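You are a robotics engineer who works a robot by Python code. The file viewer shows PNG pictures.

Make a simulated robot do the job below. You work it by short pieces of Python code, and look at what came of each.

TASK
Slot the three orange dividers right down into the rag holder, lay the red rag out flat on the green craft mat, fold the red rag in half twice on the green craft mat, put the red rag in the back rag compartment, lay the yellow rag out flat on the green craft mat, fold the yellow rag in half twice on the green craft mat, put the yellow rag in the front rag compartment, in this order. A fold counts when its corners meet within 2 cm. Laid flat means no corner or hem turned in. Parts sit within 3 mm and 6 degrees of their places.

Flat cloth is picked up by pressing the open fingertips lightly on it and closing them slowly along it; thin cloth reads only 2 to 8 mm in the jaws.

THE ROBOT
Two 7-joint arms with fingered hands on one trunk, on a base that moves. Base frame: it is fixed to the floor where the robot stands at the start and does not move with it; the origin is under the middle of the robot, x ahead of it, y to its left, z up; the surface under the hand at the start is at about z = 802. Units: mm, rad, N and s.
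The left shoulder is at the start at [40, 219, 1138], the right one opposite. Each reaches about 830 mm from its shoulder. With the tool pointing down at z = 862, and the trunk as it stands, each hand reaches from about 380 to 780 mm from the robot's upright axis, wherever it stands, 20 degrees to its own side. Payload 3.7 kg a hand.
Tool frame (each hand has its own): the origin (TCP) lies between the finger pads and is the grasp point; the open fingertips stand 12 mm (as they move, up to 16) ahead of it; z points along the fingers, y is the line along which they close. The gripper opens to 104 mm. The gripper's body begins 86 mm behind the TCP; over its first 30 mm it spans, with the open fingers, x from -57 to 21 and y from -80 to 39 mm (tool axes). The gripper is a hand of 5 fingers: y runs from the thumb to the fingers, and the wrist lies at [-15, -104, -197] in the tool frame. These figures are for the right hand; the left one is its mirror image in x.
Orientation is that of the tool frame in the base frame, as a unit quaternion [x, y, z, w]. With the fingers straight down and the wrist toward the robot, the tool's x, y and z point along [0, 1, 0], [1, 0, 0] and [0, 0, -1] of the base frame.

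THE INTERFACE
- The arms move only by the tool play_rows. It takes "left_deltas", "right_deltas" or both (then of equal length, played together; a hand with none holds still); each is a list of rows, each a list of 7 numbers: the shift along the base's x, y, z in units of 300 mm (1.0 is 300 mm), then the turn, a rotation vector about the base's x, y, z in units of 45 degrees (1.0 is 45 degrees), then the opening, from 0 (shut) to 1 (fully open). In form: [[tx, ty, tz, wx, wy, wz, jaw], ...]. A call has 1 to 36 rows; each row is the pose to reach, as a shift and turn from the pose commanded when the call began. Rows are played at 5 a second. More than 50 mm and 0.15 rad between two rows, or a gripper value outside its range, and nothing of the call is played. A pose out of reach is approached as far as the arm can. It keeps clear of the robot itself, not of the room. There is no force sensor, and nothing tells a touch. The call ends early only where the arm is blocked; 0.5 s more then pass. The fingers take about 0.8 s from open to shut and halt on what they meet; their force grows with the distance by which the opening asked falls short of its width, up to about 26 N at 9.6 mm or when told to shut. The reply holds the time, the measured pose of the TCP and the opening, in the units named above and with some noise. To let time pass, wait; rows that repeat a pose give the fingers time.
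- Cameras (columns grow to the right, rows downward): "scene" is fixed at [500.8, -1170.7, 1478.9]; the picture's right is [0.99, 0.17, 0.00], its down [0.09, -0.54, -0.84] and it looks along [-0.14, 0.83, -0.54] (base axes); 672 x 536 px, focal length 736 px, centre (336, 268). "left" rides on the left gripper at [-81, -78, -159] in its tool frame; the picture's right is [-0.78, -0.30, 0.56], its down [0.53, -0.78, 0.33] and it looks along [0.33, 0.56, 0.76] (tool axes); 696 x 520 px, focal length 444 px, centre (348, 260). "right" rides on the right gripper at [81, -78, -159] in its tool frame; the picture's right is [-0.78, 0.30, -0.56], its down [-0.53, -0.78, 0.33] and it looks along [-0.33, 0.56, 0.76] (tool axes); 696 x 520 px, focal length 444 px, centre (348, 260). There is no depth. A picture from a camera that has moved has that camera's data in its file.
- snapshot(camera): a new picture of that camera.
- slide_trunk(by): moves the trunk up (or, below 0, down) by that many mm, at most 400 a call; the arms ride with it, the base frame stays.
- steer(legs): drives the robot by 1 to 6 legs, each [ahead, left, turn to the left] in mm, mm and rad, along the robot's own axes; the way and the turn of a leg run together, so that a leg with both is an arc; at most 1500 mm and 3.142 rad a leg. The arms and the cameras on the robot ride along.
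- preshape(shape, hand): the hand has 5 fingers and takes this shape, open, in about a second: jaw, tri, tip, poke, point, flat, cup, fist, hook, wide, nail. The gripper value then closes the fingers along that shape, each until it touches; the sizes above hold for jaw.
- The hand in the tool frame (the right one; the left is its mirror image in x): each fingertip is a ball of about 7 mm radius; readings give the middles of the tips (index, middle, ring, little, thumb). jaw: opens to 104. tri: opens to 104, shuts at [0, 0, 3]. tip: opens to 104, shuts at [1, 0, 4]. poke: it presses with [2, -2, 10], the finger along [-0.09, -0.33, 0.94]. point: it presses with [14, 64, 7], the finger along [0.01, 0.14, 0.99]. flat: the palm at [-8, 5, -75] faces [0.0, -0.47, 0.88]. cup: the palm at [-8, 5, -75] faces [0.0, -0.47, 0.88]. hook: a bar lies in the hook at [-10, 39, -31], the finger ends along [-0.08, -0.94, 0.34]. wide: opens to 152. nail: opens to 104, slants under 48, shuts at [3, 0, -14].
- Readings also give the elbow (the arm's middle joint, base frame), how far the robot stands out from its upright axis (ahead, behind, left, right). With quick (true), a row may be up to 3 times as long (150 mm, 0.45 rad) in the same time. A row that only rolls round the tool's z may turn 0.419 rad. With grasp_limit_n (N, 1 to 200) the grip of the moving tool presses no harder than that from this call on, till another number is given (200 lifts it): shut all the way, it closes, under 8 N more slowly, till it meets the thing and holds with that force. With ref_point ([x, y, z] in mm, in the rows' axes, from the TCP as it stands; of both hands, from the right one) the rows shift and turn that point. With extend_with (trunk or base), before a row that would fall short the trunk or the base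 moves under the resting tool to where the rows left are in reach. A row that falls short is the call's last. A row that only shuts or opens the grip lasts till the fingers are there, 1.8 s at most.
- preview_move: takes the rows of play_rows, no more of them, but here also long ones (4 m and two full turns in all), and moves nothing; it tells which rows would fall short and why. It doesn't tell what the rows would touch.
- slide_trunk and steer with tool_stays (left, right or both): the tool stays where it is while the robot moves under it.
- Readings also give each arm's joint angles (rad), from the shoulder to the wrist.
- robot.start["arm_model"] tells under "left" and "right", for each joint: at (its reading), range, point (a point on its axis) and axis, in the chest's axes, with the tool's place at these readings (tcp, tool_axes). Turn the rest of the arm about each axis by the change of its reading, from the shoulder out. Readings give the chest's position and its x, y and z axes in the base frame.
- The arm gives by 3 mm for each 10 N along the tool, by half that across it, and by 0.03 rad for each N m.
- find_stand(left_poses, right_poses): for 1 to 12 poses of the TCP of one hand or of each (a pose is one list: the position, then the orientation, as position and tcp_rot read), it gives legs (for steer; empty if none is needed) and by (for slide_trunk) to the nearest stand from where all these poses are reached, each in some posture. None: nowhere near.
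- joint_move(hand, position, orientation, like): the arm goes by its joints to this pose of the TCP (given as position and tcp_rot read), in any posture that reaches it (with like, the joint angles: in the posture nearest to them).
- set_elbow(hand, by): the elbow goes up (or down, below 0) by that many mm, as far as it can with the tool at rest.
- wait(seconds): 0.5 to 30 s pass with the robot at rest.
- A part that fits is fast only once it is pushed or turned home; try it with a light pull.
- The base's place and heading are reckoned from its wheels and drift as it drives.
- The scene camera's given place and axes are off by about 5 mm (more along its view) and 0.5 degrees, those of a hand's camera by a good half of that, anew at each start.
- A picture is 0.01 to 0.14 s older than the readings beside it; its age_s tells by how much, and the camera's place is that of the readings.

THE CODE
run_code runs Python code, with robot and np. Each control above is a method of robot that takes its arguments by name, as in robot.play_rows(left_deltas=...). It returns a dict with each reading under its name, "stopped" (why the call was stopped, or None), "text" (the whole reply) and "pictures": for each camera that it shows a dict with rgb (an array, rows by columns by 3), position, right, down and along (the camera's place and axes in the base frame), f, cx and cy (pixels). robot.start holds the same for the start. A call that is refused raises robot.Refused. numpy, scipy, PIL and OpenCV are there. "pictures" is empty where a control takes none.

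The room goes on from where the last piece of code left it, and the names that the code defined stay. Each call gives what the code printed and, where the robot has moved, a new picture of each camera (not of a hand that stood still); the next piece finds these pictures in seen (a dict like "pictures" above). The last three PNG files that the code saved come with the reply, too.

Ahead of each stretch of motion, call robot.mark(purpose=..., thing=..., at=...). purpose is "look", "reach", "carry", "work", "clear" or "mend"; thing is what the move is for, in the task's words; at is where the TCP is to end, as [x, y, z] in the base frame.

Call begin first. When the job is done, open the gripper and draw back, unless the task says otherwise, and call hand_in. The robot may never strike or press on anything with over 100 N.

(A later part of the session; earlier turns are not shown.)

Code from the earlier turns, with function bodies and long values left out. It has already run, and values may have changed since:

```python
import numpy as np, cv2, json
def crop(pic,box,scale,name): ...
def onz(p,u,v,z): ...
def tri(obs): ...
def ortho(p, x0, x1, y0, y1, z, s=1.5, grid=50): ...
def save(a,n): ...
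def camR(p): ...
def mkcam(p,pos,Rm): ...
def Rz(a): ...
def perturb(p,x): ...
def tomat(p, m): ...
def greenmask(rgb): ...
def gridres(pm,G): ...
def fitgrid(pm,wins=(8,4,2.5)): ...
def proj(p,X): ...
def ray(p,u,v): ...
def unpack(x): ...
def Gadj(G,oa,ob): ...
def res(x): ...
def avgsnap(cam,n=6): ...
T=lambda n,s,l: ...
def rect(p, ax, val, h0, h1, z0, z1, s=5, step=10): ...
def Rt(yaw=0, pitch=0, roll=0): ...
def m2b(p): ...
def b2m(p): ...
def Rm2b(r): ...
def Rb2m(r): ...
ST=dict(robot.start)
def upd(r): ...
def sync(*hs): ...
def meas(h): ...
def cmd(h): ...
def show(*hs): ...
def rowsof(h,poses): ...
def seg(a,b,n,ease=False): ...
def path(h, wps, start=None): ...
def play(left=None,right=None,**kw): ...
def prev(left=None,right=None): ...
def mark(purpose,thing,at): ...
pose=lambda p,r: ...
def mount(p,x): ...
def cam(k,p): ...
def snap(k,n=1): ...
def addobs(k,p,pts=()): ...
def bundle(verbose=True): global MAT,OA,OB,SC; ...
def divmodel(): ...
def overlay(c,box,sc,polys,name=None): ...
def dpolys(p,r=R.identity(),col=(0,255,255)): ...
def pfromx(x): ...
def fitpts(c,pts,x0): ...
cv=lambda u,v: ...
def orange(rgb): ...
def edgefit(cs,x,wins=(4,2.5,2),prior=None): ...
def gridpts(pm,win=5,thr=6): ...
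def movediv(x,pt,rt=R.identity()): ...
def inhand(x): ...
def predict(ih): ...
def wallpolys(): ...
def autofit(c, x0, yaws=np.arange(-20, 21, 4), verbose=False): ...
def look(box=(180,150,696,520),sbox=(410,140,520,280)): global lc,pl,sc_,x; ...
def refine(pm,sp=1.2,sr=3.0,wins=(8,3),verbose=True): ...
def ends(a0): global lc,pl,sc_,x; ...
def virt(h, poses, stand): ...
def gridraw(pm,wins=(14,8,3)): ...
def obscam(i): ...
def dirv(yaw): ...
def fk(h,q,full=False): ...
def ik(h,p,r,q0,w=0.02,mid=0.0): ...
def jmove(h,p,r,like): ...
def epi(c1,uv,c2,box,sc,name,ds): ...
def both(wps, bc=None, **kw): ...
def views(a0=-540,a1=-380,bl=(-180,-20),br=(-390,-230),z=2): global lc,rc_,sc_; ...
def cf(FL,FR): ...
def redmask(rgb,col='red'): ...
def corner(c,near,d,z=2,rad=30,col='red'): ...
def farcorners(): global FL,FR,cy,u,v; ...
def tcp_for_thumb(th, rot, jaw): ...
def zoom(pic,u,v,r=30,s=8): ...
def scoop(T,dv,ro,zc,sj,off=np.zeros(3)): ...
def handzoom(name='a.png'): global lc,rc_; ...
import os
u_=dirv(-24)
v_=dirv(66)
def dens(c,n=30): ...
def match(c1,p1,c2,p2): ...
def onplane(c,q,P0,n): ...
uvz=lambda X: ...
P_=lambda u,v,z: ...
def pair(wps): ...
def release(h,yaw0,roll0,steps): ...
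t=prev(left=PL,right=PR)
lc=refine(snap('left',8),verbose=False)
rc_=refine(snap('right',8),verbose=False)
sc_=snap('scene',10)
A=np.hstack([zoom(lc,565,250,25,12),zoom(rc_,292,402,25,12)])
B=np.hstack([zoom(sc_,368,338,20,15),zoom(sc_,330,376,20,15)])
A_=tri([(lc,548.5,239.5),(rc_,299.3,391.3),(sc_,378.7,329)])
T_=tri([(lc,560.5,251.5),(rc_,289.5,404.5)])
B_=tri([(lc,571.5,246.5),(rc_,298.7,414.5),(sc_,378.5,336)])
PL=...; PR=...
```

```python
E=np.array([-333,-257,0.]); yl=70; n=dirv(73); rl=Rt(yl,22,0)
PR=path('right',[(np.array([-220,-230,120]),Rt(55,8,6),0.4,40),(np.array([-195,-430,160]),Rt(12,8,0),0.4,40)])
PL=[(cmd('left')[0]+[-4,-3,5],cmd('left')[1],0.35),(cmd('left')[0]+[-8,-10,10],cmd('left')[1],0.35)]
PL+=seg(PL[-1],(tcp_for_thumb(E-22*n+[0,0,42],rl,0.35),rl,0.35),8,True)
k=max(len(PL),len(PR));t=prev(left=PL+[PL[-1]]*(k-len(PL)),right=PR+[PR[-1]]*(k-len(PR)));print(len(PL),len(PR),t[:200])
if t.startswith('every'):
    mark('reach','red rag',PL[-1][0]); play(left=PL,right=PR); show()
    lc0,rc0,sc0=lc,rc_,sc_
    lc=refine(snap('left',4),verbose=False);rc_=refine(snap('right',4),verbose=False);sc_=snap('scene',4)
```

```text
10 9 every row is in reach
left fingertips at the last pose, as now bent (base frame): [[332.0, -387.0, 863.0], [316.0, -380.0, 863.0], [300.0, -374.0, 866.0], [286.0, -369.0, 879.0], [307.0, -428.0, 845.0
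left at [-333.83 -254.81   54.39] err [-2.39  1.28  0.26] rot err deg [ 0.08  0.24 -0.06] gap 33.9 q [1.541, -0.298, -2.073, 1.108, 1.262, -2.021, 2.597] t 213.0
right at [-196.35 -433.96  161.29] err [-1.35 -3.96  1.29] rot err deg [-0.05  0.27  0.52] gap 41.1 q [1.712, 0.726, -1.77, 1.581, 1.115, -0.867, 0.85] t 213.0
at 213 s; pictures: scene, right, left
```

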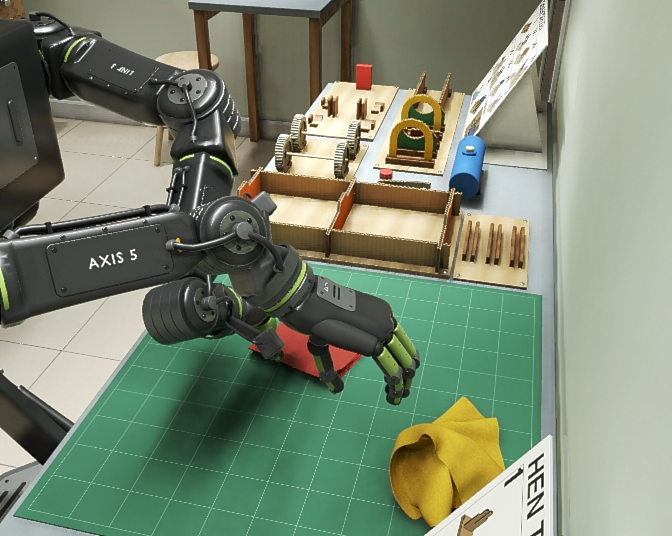

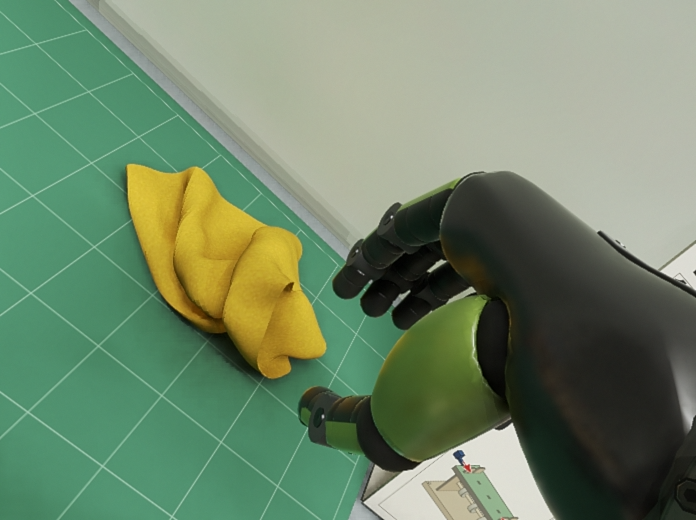

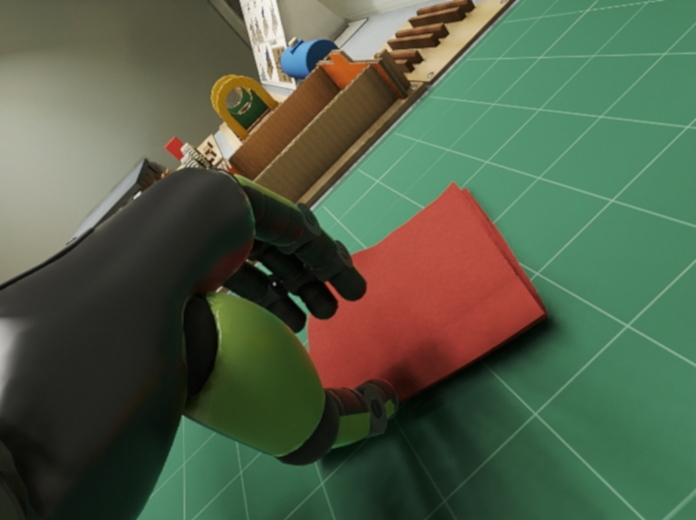

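```python
crop(lc,(380,270,570,430),5,'a.png')
print(tri([(lc,545,315),(sc0,329.6,381)]))
for z in (10,14,18,22): print(z,onz(lc,545,315,z),onz(lc,402,401,z),onz(sc0,247.5,347.5,z),onz(sc0,329.6,381,z),onz(sc0,288,364,z))
```

```text
(array([-267.8, -280.4,   12.8]), [0.1, 0.1])
10 [-267.25 -278.38   10.  ] [-339.3  -257.35   10.  ] [-398.89 -236.86   10.  ] [-268.48 -277.24   10.  ] [-332.72 -257.3    10.  ]
14 [-268.12 -281.56   14.  ] [-338.36 -261.05   14.  ] [-397.04 -241.43   14.  ] [-267.41 -281.58   14.  ] [-331.27 -261.76   14.  ]
18 [-268.99 -284.74   18.  ] [-337.42 -264.76   18.  ] [-395.19 -246.01   18.  ] [-266.35 -285.92   18.  ] [-329.82 -266.21   18.  ]
22 [-269.86 -287.91   22.  ] [-336.48 -268.47   22.  ] [-393.35 -250.59   22.  ] [-265.28 -290.25   22.  ] [-328.37 -270.67   22.  ]
at 213 s; pictures: a.png
```

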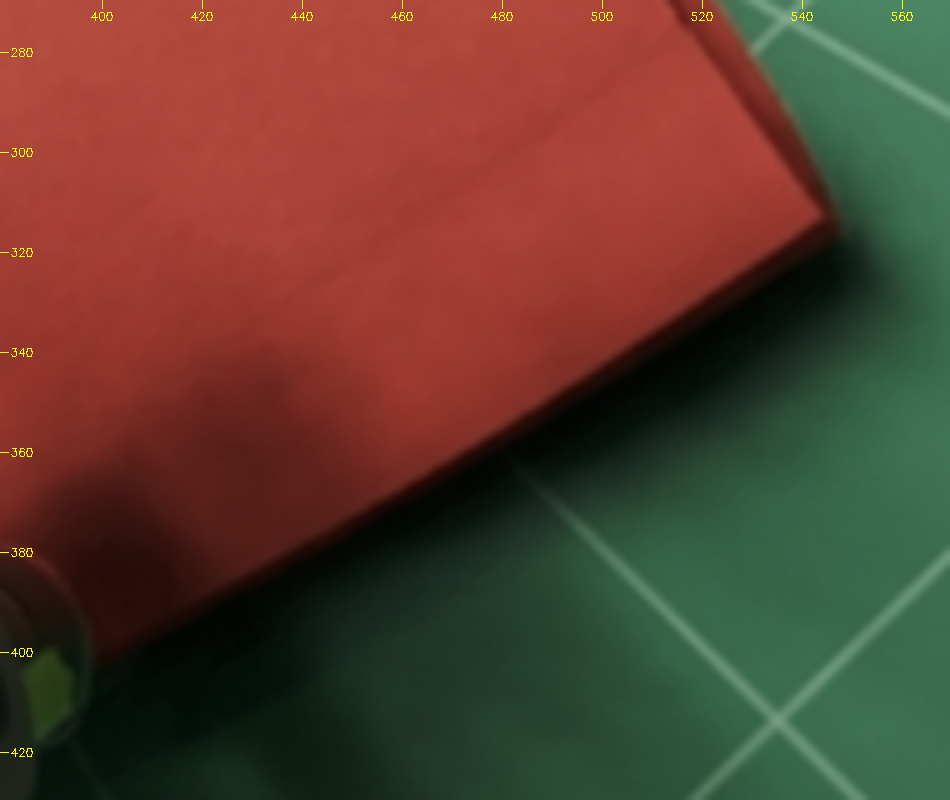

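```python
E=np.array([-332.5,-260.5,0.]); n=dirv(73); rl=Rt(72,14,0); off=np.array([2,-1,0.2])
S=[(tcp_for_thumb(E+s*n+[0,0,z],rl,j)+off,rl,j) for s,z,j in ((-17,18,0.35),(-15,8,0.33),(-9,8,0.29),(-4,8,0.24),(1,8,0.18),(5,8.3,0.13),(9,9,0.08),(12,9.5,0.03),(13,10,0),(13,10.5,0),(13,11,0))]
PL=seg((*cmd('left'),0.35),S[0],2)+S[1:]
t=prev(left=PL);print(t[:100])
mark('reach','red rag',PL[-1][0]); play(left=PL,grasp_limit_n=9); show('left'); print(ST['left_fingertips'])
lc=snap('left',4); crop(lc,(300,200,600,420),3.5,'a.png')
```

```text
every row is in reach
left fingertips at the last pose, as now bent (base frame): [[339.0, -372.0, 8
left at [-325.91 -242.6    16.39] err [-1.42 -0.34  0.83] rot err deg [-0.06  0.06  0.04] gap 8.5 q [1.381, -0.162, -1.871, 1.124, 1.045, -2.011, 2.56] t 216.0
[[-7.0, 12.6, 4.8], [10.6, 10.9, 4.1], [27.8, 5.2, 1.0], [42.5, 6.3, -12.6], [-0.2, -11.0, 2.2]]
at 216 s; pictures: scene, left, a.png
```

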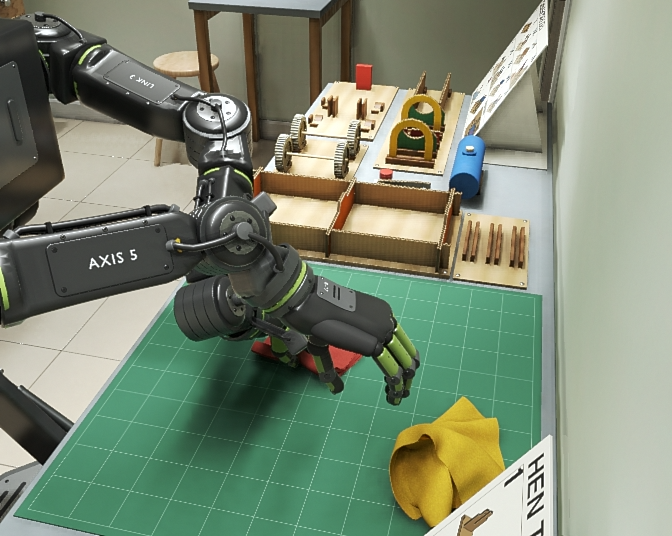

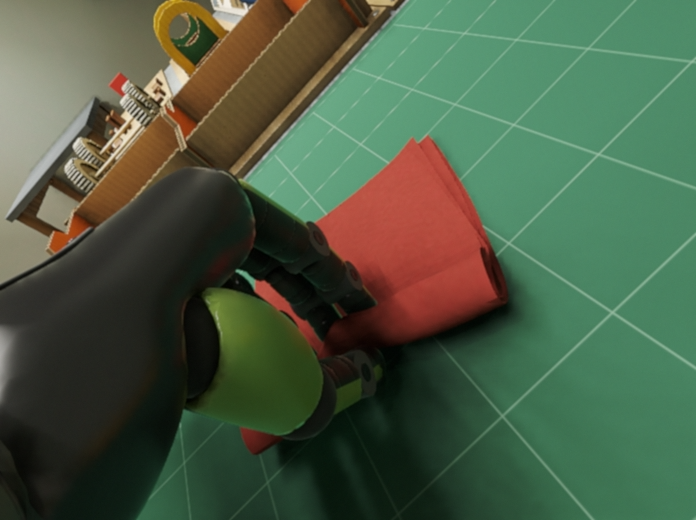

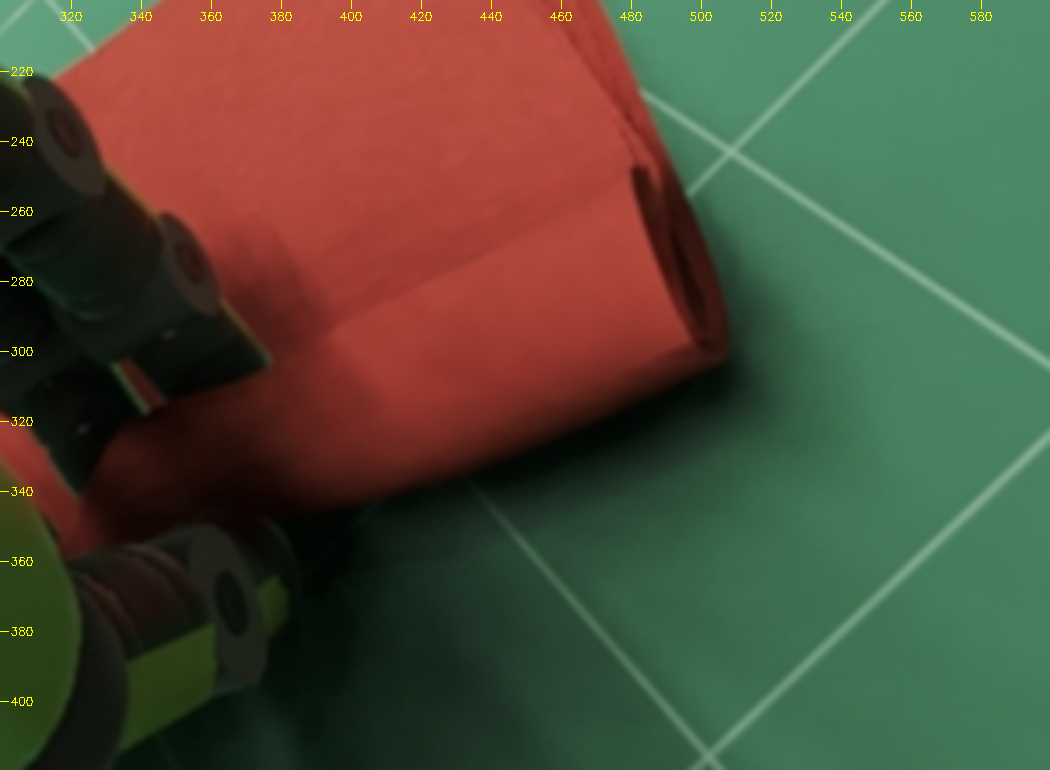

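```python
lc=refine(snap('left',8),verbose=False); sc_=snap('scene',8)
A=np.hstack([zoom(lc,425,155,30,10),zoom(lc,490,275,37,600/74)[:600,:600]]);B=np.hstack([zoom(lc,340,335,50,6),zoom(lc,265,435,30,10)])
os.remove('t.png');save(np.vstack([A,B]),'a.png')
crop(sc_,(240,320,380,400),8,'b.png')
print(onz(lc,414,139,8),onz(lc,430,137,3))
```

```text
[-232.76 -155.26    8.  ] [-225.65 -158.21    3.  ]
at 216 s; pictures: a.png, b.png
```

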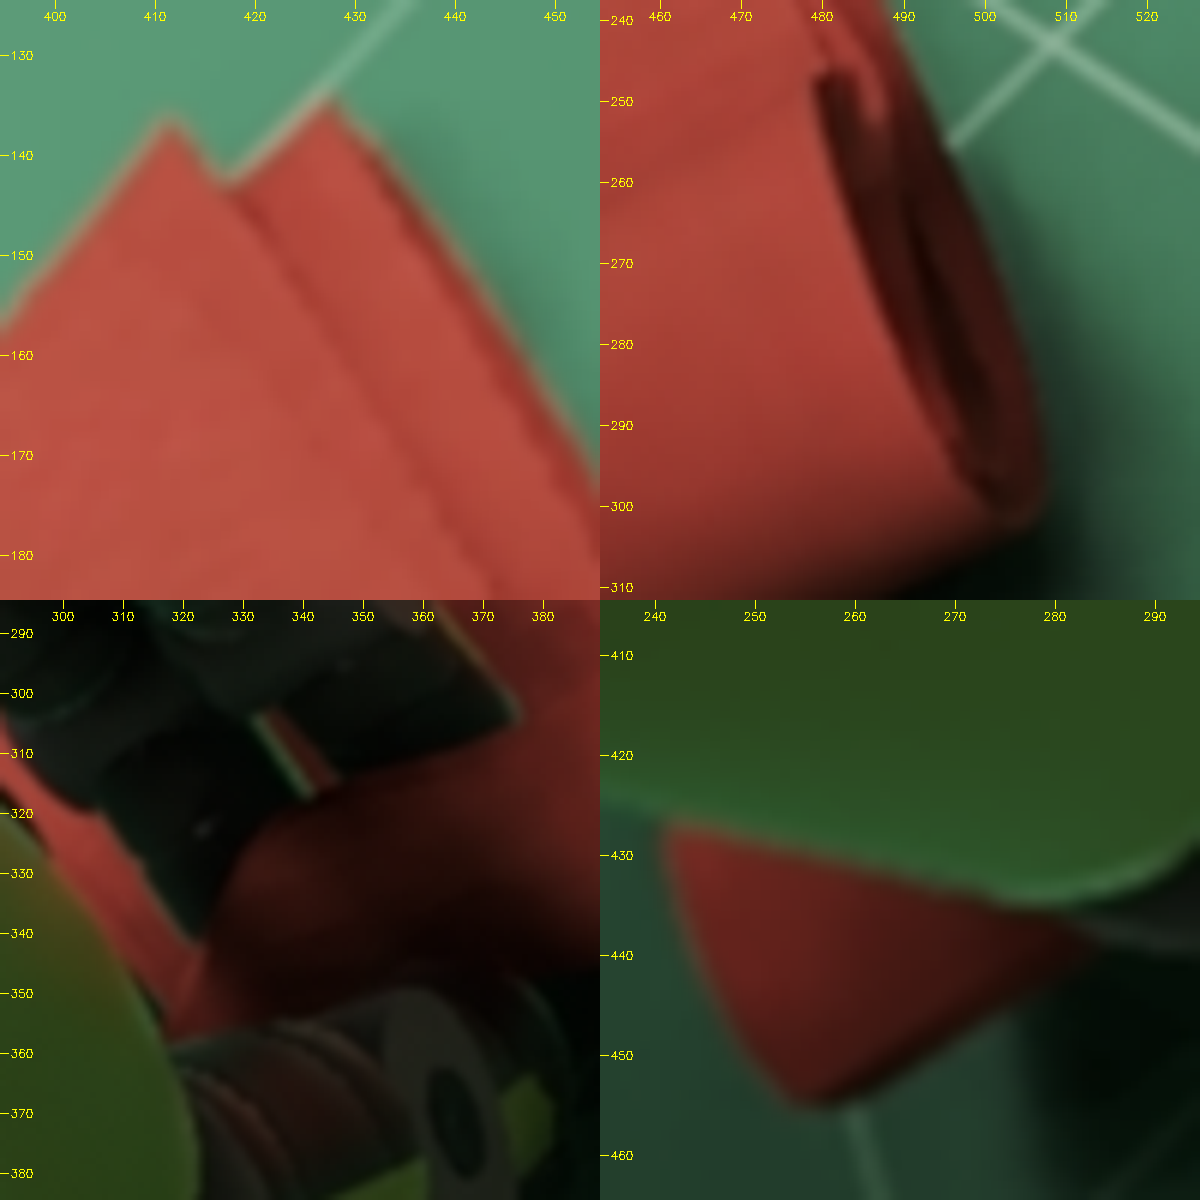

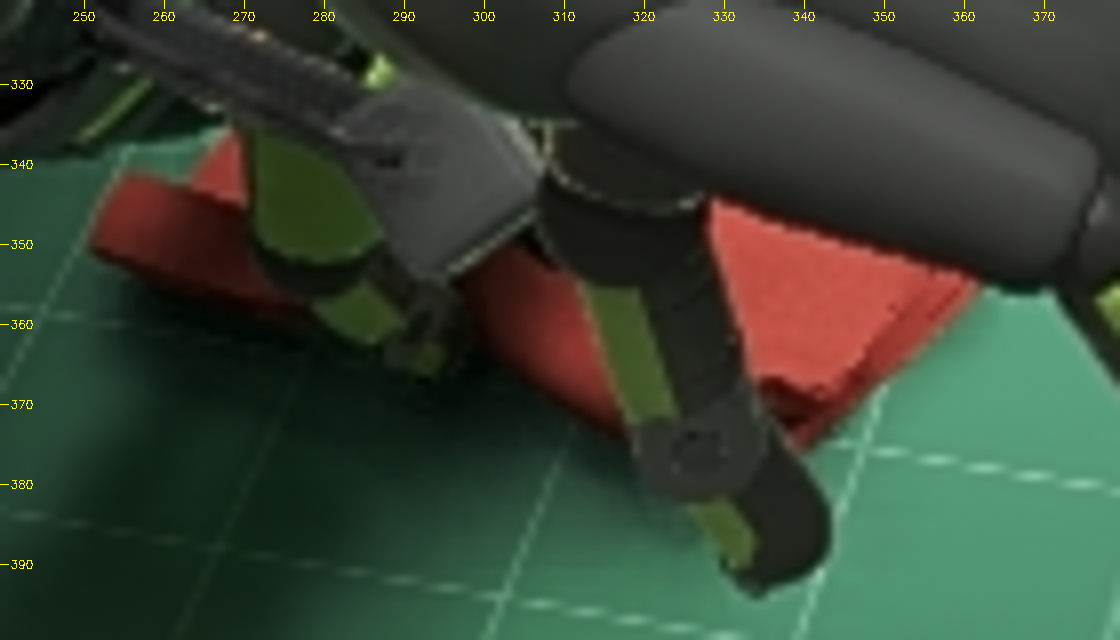

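```python
p0=cmd('left')[0]
W=[(p0+4*n+[0,0,16],Rt(72,13,0),0,8),(p0+28*n+[0,0,70],Rt(66,10,0),0,18),(p0+70*n+[0,0,135],Rt(50,6,0),0,22),(np.array([-300,-100,185]),Rt(25,2,0),0,28)]
PL=path('left',W);t=prev(left=PL);print(len(PL),t[:200])
if t.startswith('every'):
    mark('carry','red rag',[-256,138,40]); play(left=PL); show('left'); print(ST['left_fingertips'])
    lc=snap('left',4); sc_=snap('scene',6); u,v=proj(sc_,meas('left')[0]); crop(sc_,(int(u)-70,int(v)-30,int(u)+70,int(v)+100),7,'a.png')
```

```text
15 every row is in reach
left fingertips at the last pose, as now bent (base frame): [[374.0, -254.0, 984.0], [365.0, -239.0, 984.0], [354.0, -225.0, 987.0], [350.0, -211.0, 1000.0], [349.0, -257.0, 986.
left at [-301.79  -96.92  186.29] err [-1.79  3.08  1.29] rot err deg [-0.04  0.01 -0.15] gap 7.3 q [1.937, 0.656, -1.89, 1.943, 1.129, -1.485, 1.759] t 219.8
[[-5.9, 10.1, 3.5], [10.8, 9.2, 4.2], [27.8, 5.2, 1.0], [42.5, 6.3, -12.6], [-2.0, -6.7, 1.0]]
at 220 s; pictures: scene, left, a.png
```

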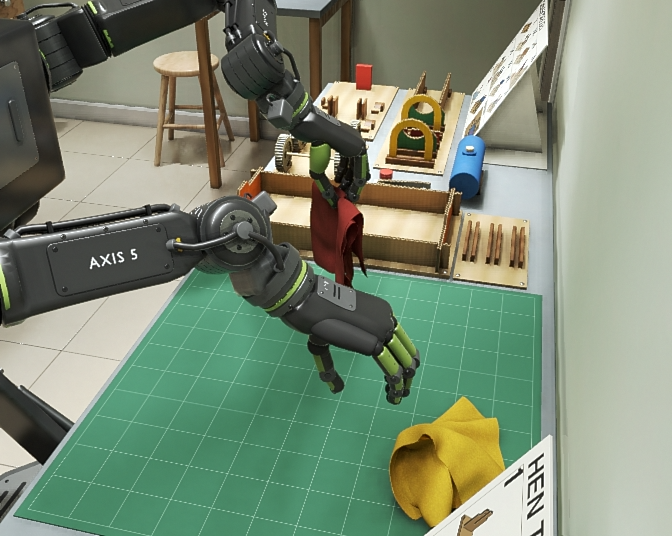

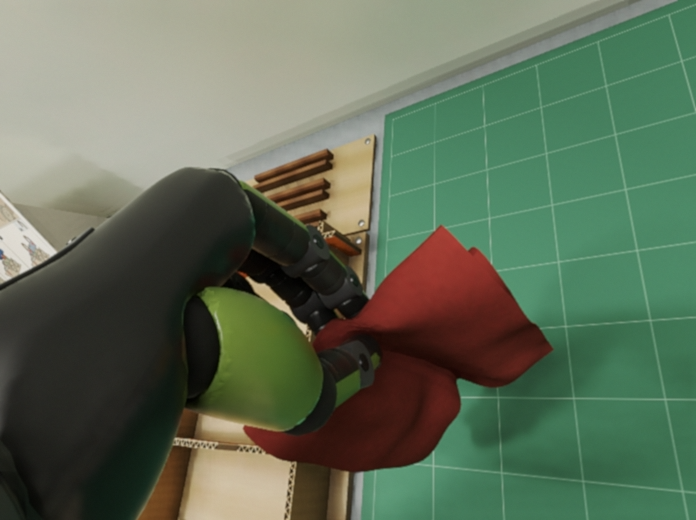

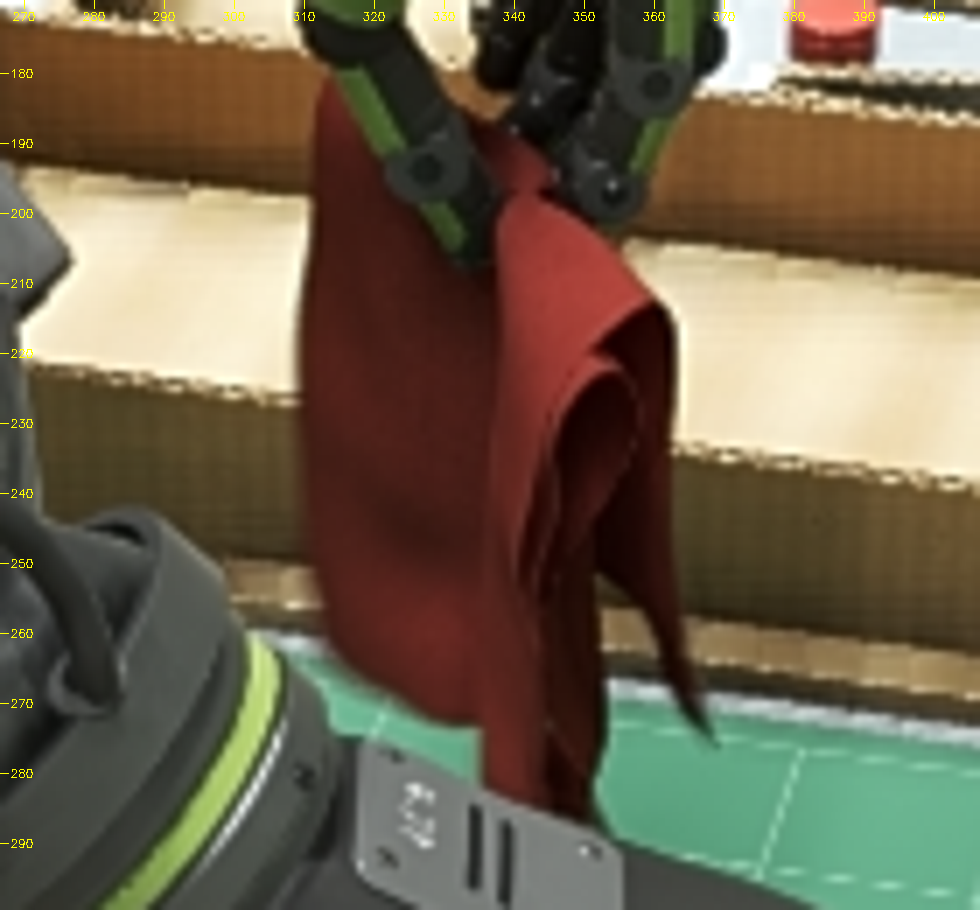

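```python
W=[(np.array([-262,-30,222]),Rt(14,4,0),0,35),(np.array([-175,95,222]),Rt(3,8,0),0,38),(np.array([-138,135,205]),Rt(0,10,0),0,25),(np.array([-140,138,172]),Rt(0,12,0),0,17),(np.array([-160,138,146]),Rt(0,14,0),0,17),(np.array([-205,138,120]),Rt(0,16,0),0,18)]
PL=path('left',W);t=prev(left=PL);print(len(PL),t[:200])
if t.startswith('every'):
    mark('carry','red rag',[-300,138,48]); play(left=PL); show('left')
    lc=snap('left',4); sc_=snap('scene',6); crop(sc_,(320,130,490,290),6,'a.png')
```

```text
18 every row is in reach
left fingertips at the last pose, as now bent (base frame): [[481.0, -30.0, 922.0], [482.0, -13.0, 922.0], [478.0, 5.0, 924.0], [478.0, 20.0, 937.0], [465.0, -24.0, 920.0]]
left at [-207.06  140.81  122.09] err [-2.06  2.81  2.09] rot err deg [-0.05  0.47  0.38] gap 7.5 q [1.681, 1.183, -1.888, 1.578, 0.991, -0.564, 0.792] t 226.8
at 227 s; pictures: scene, left, a.png
```

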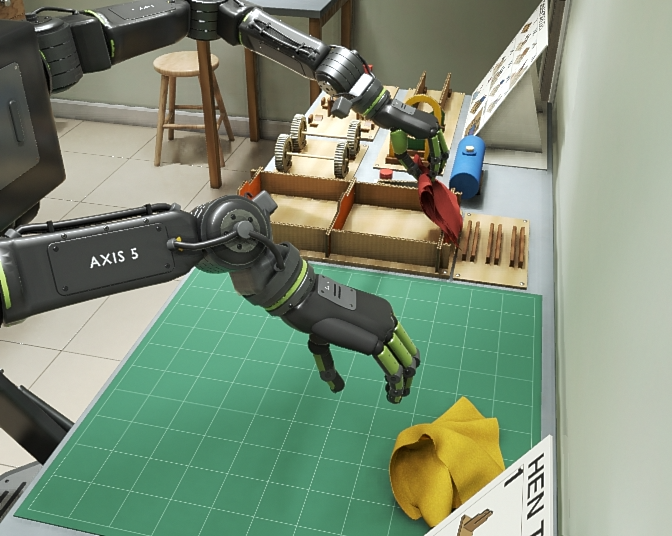

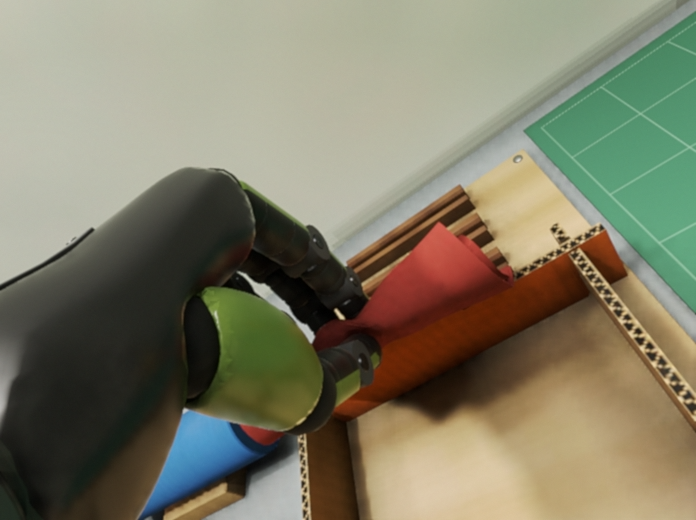

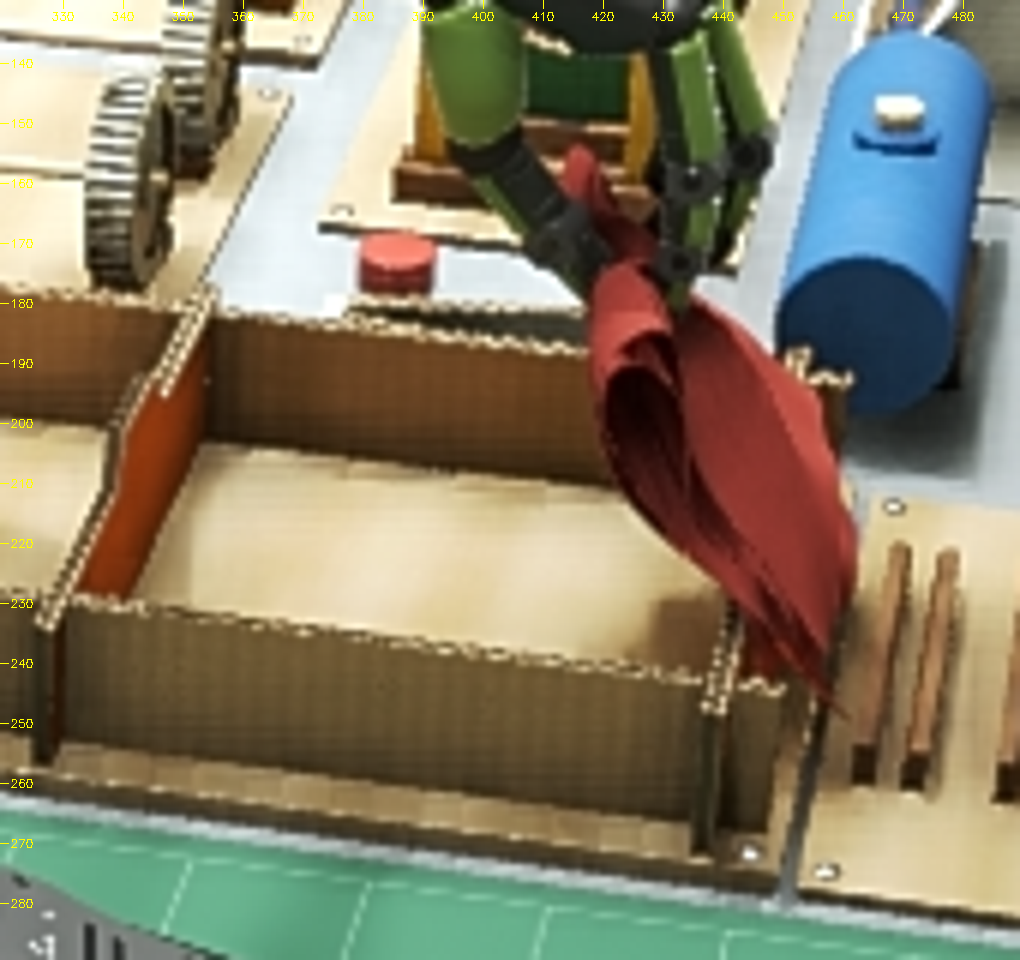

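```python
W=[(np.array([-245,137,100]),Rt(0,16,0),0,16),(np.array([-275,137,80]),Rt(0,13,0),0,13),(np.array([-296,137,58]),Rt(0,9,0),0,11)]
PL=path('left',W);t=prev(left=PL);print(len(PL),t[:200])
if t.startswith('every'):
    mark('carry','red rag',[-300,138,48]); play(left=PL); show('left')
    lc=snap('left',4); sc_=snap('scene',6); crop(sc_,(310,130,480,290),6,'a.png')
```

```text
9 every row is in reach
left fingertips at the last pose, as now bent (base frame): [[390.0, -24.0, 859.0], [391.0, -7.0, 859.0], [388.0, 10.0, 861.0], [389.0, 25.0, 874.0], [374.0, -19.0, 859.0]]
left at [-298.26  138.78   59.49] err [-2.26  1.78  1.49] rot err deg [-0.27 -0.02  0.39] gap 7.5 q [1.585, 1.354, -1.929, 1.822, 0.838, -0.599, 0.922] t 229.2
at 229 s; pictures: scene, left, a.png
```

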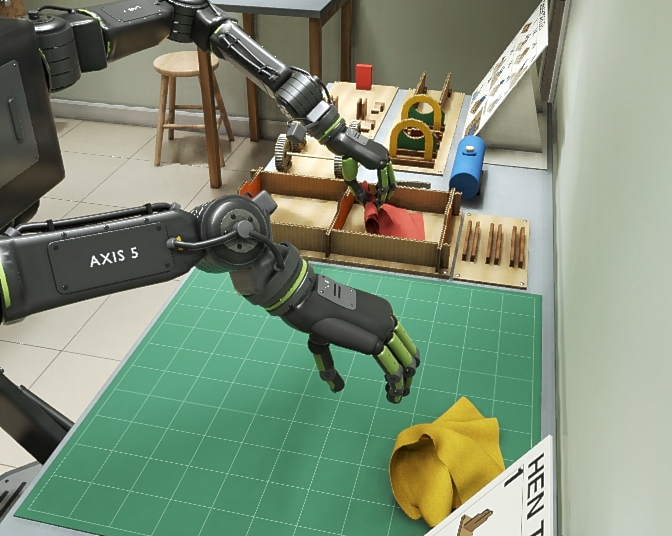

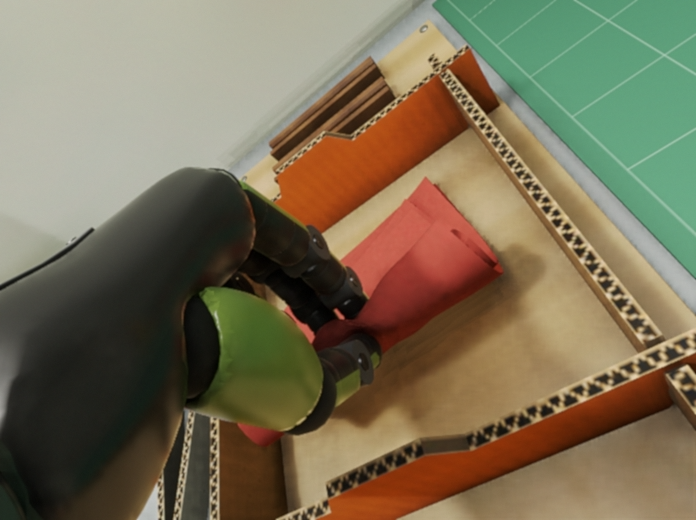

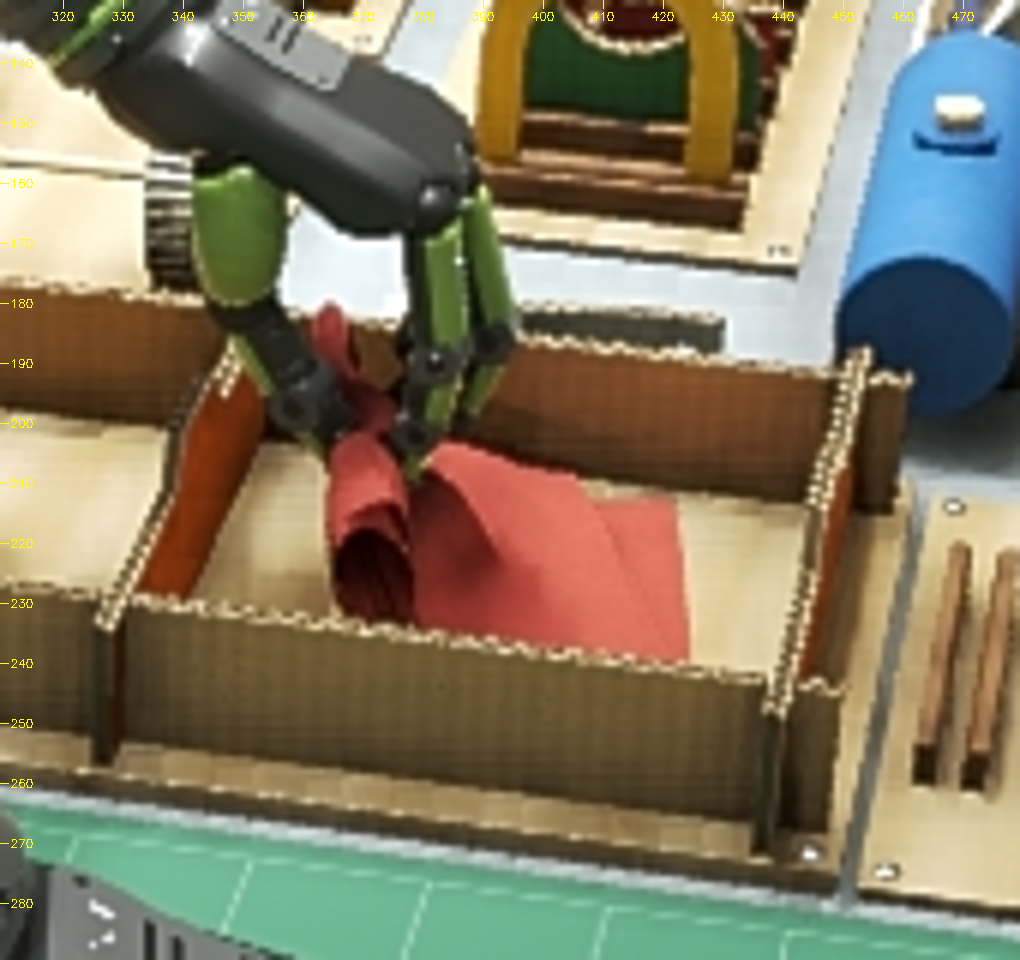

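```python
lc=snap('left',8); sc_=snap('scene',8)
crop(lc,(370,160,520,310),6.5,'a.png')
print('bottom corner',onz(lc,426,177,10),'top corner',onz(lc,408,200,13))
print('scene bottom hem',onz(sc_,422,213,10),onz(sc_,424.5,239,10),'top hem',onz(sc_,405,208.5,14),onz(sc_,419,239,14))
print(tri([(lc,503,270),(sc_,367,224)]),tri([(lc,450,230),(sc_,376,214)]))
save(ortho(lc,-360,-150,30,240,11,4,20),'b.png')
```

```text
bottom corner [-185.47   88.49   10.  ] top corner [-196.66  104.22   13.  ]
scene bottom hem [-212.5   218.69   10.  ] [-195.02  124.95   10.  ] top hem [-245.36  220.96   14.  ] [-203.79  115.83   14.  ]
(array([-294.3,   75.6,   50.7]), [4.9, 4.9]) (array([-279.3,   83.2,   68.5]), [3.6, 3.6])
at 229 s; pictures: a.png, b.png
```

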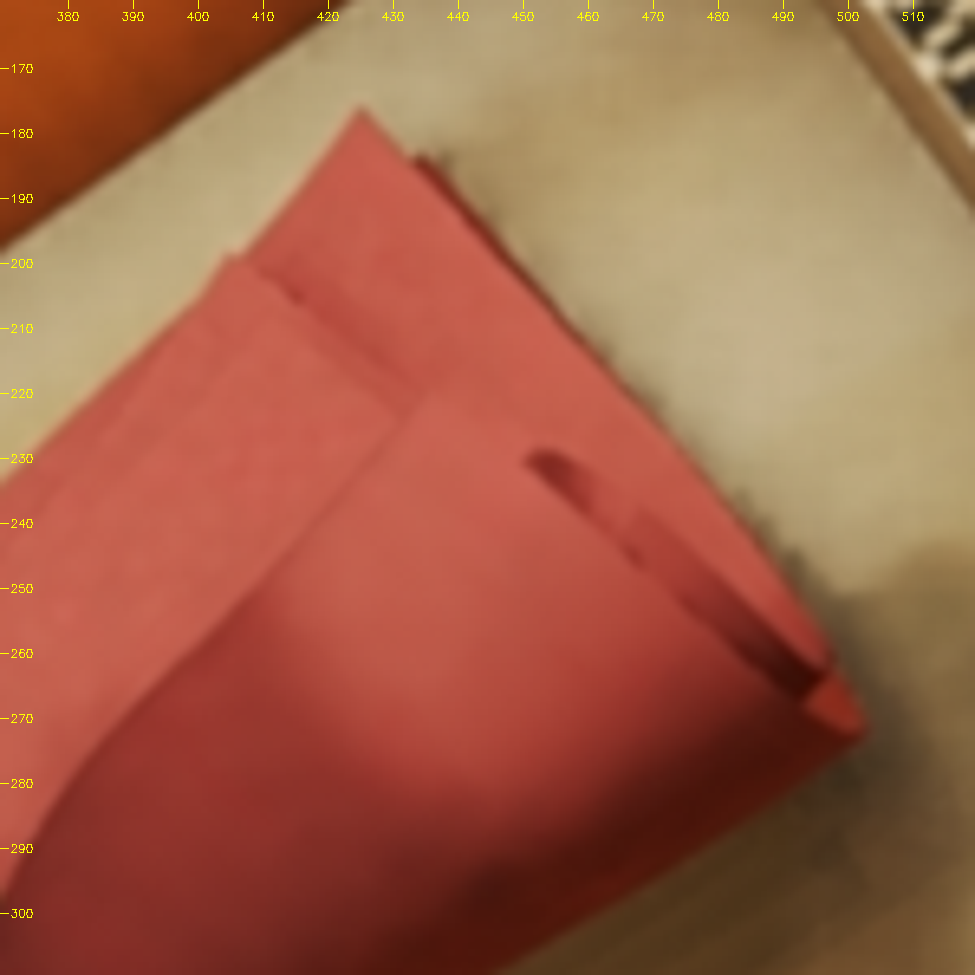

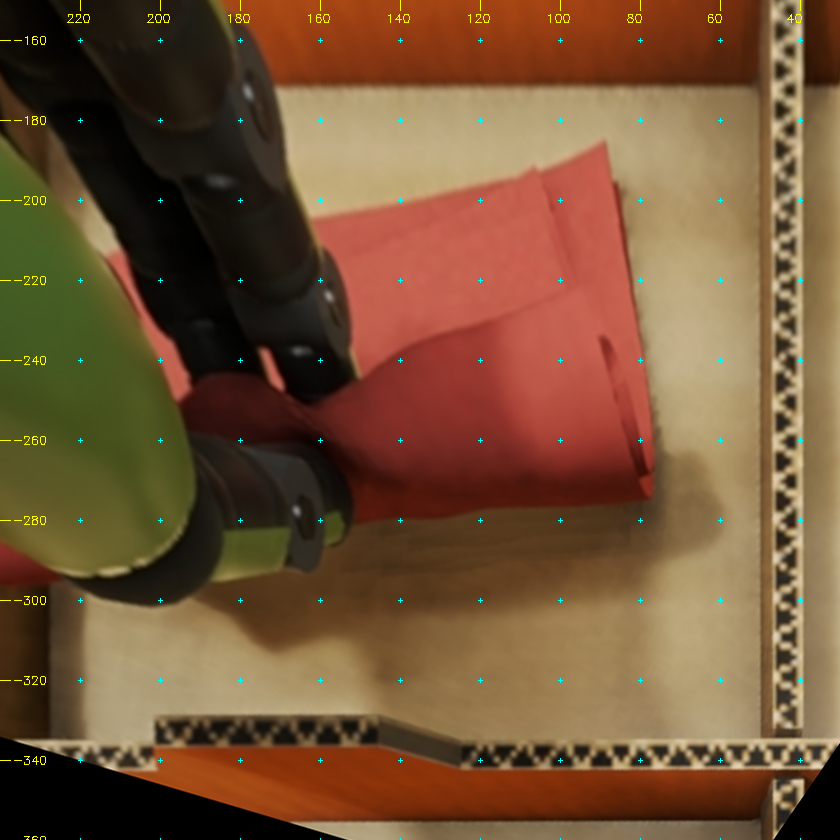

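```python
PL=path('left',[(np.array([-303,134,47]),Rt(3,6,0),0,7)])
p,r_=PL[-1][:2]; th=p+r_.apply([0,-8,2.5])
for da,dz,pi,j in ((-1,0,6,0.12),(-3,2,6,0.25),(-5,8,6,0.35),(-5,22,6,0.4),(0,40,4,0.4)):
    ro=Rt(3,pi,0); PL.append((tcp_for_thumb(th+[da,0,dz],ro,j),ro,j))
t=prev(left=PL);print(len(PL),t[:100])
mark('clear','red rag',PL[-1][0]); play(left=PL); show('left')
lc=snap('left',6); sc_=snap('scene',6); crop(sc_,(320,170,470,270),7,'a.png');save(ortho(lc,-360,-150,30,240,11,4,20),'b.png')
```

```text
7 every row is in reach
left fingertips at the last pose, as now bent (base frame): [[404.0, -26.0, 88
left at [-283.29  135.68   88.29] err [-1.12  0.58  0.11] rot err deg [ 0.12  0.2  -0.15] gap 39.9 q [1.658, 1.285, -1.881, 1.758, 1.051, -0.766, 0.792] t 231.0
at 231 s; pictures: scene, left, a.png, b.png
```

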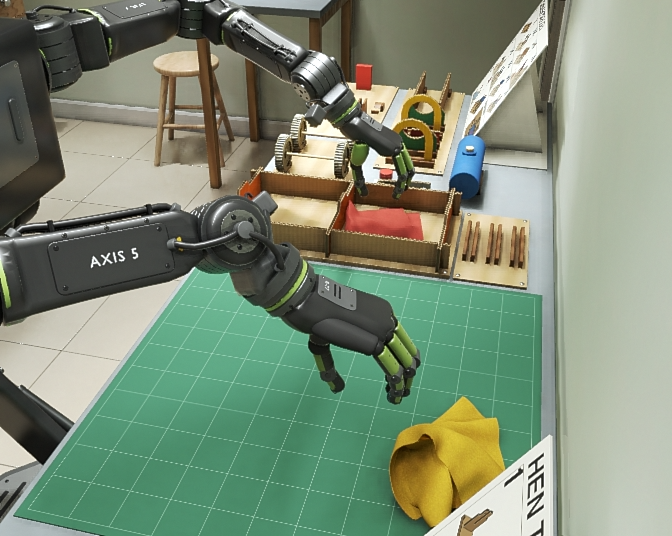

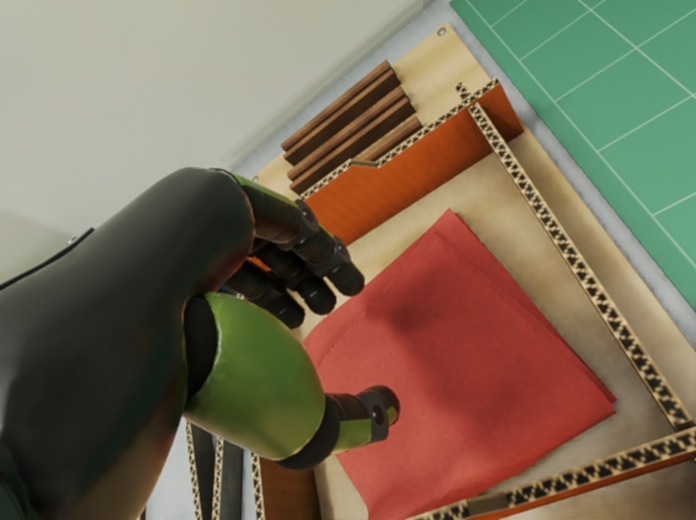

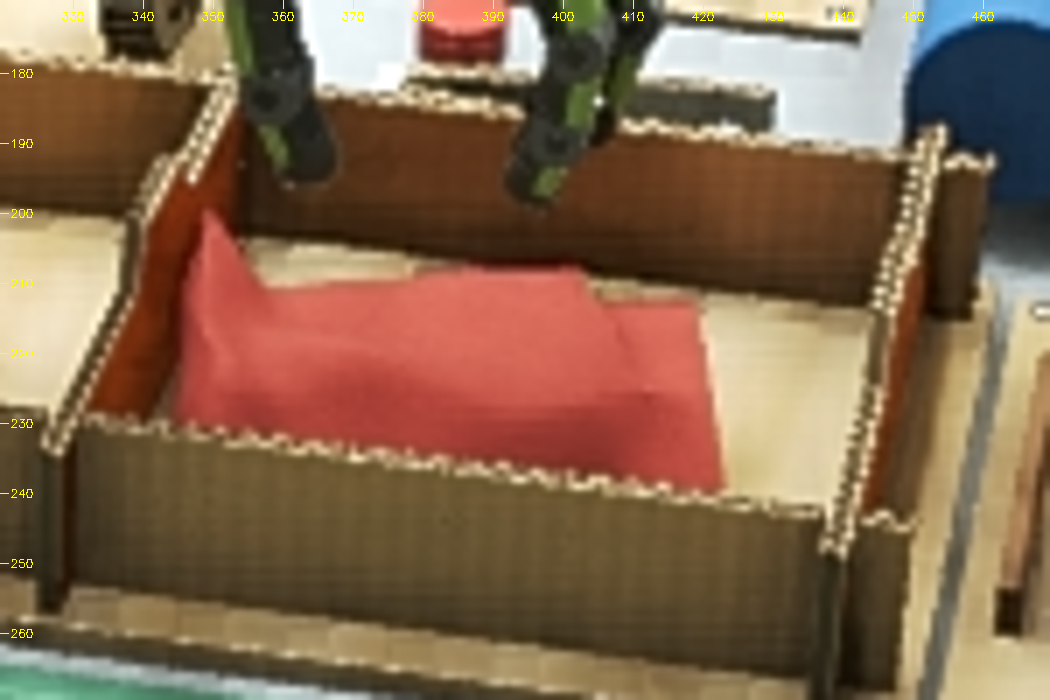

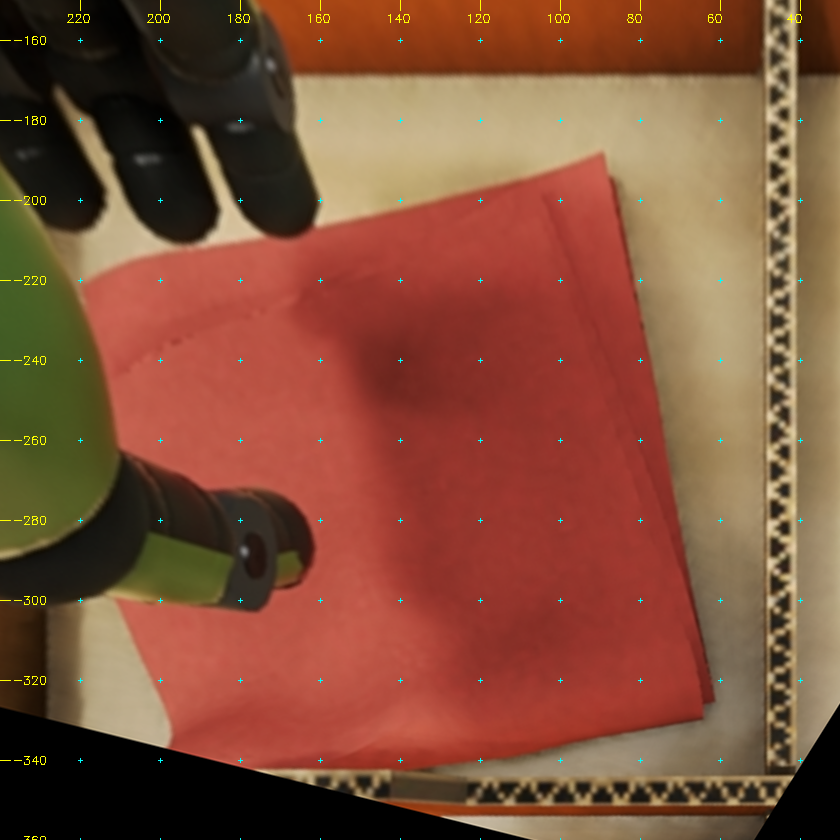

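```python
def tcp_for_mid(pm,rot,jaw,h='left'):
    return np.array(pm,float)-rot.apply([11 if h=='left' else -11,7+52*jaw,4])
ro=Rt(10,-10,-4); j=0.15; off=np.array([1,-0.6,0])
F0=np.array([-258,183,21.3])
W=[(tcp_for_mid(F0+[-4,0,22],ro,j)+off,ro,j,22),(tcp_for_mid(F0+[0,0,5],ro,j)+off,ro,j,10),(tcp_for_mid(F0,ro,j)+off,ro,j,10)]
PL=path('left',W);t=prev(left=PL);print(len(PL),t[:100])
mark('mend','red rag',PL[-1][0]); play(left=PL); show('left')
def tips(h): 
    p,r_=meas(h); return np.array([p+r_.apply(x) for x in ST[h+'_fingertips']]).round(1)
print(tips('left'),ST['left_fingertips'])
lc=snap('left',6); sc_=snap('scene',6); crop(sc_,(320,170,470,270),7,'a.png');save(ortho(lc,-360,-150,30,240,14,4,20),'b.png')
```

```text
6 every row is in reach
left fingertips at the last pose, as now bent (base frame): [[438.0, 10.0, 823
left at [-271.85  169.51   27.79] err [-3.17  0.03 -0.76] rot err deg [ 0.27 -0.18 -0.27] gap 18.6 q [1.604, 1.121, -1.951, 1.382, 1.452, -0.78, 0.564] t 232.7
[[-261.9  165.2   24.9]
 [-261.4  182.8   21.9]
 [-261.1  199.5   21.9]
 [-260.8  215.    34.4]
 [-277.4  167.9   29.1]] [[-5.8, 9.4, 1.7], [11.5, 13.4, 2.9], [27.9, 16.5, 1.3], [42.2, 17.2, -12.5], [-0.7, -5.9, -0.3]]
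at 233 s; pictures: scene, left, a.png, b.png
```

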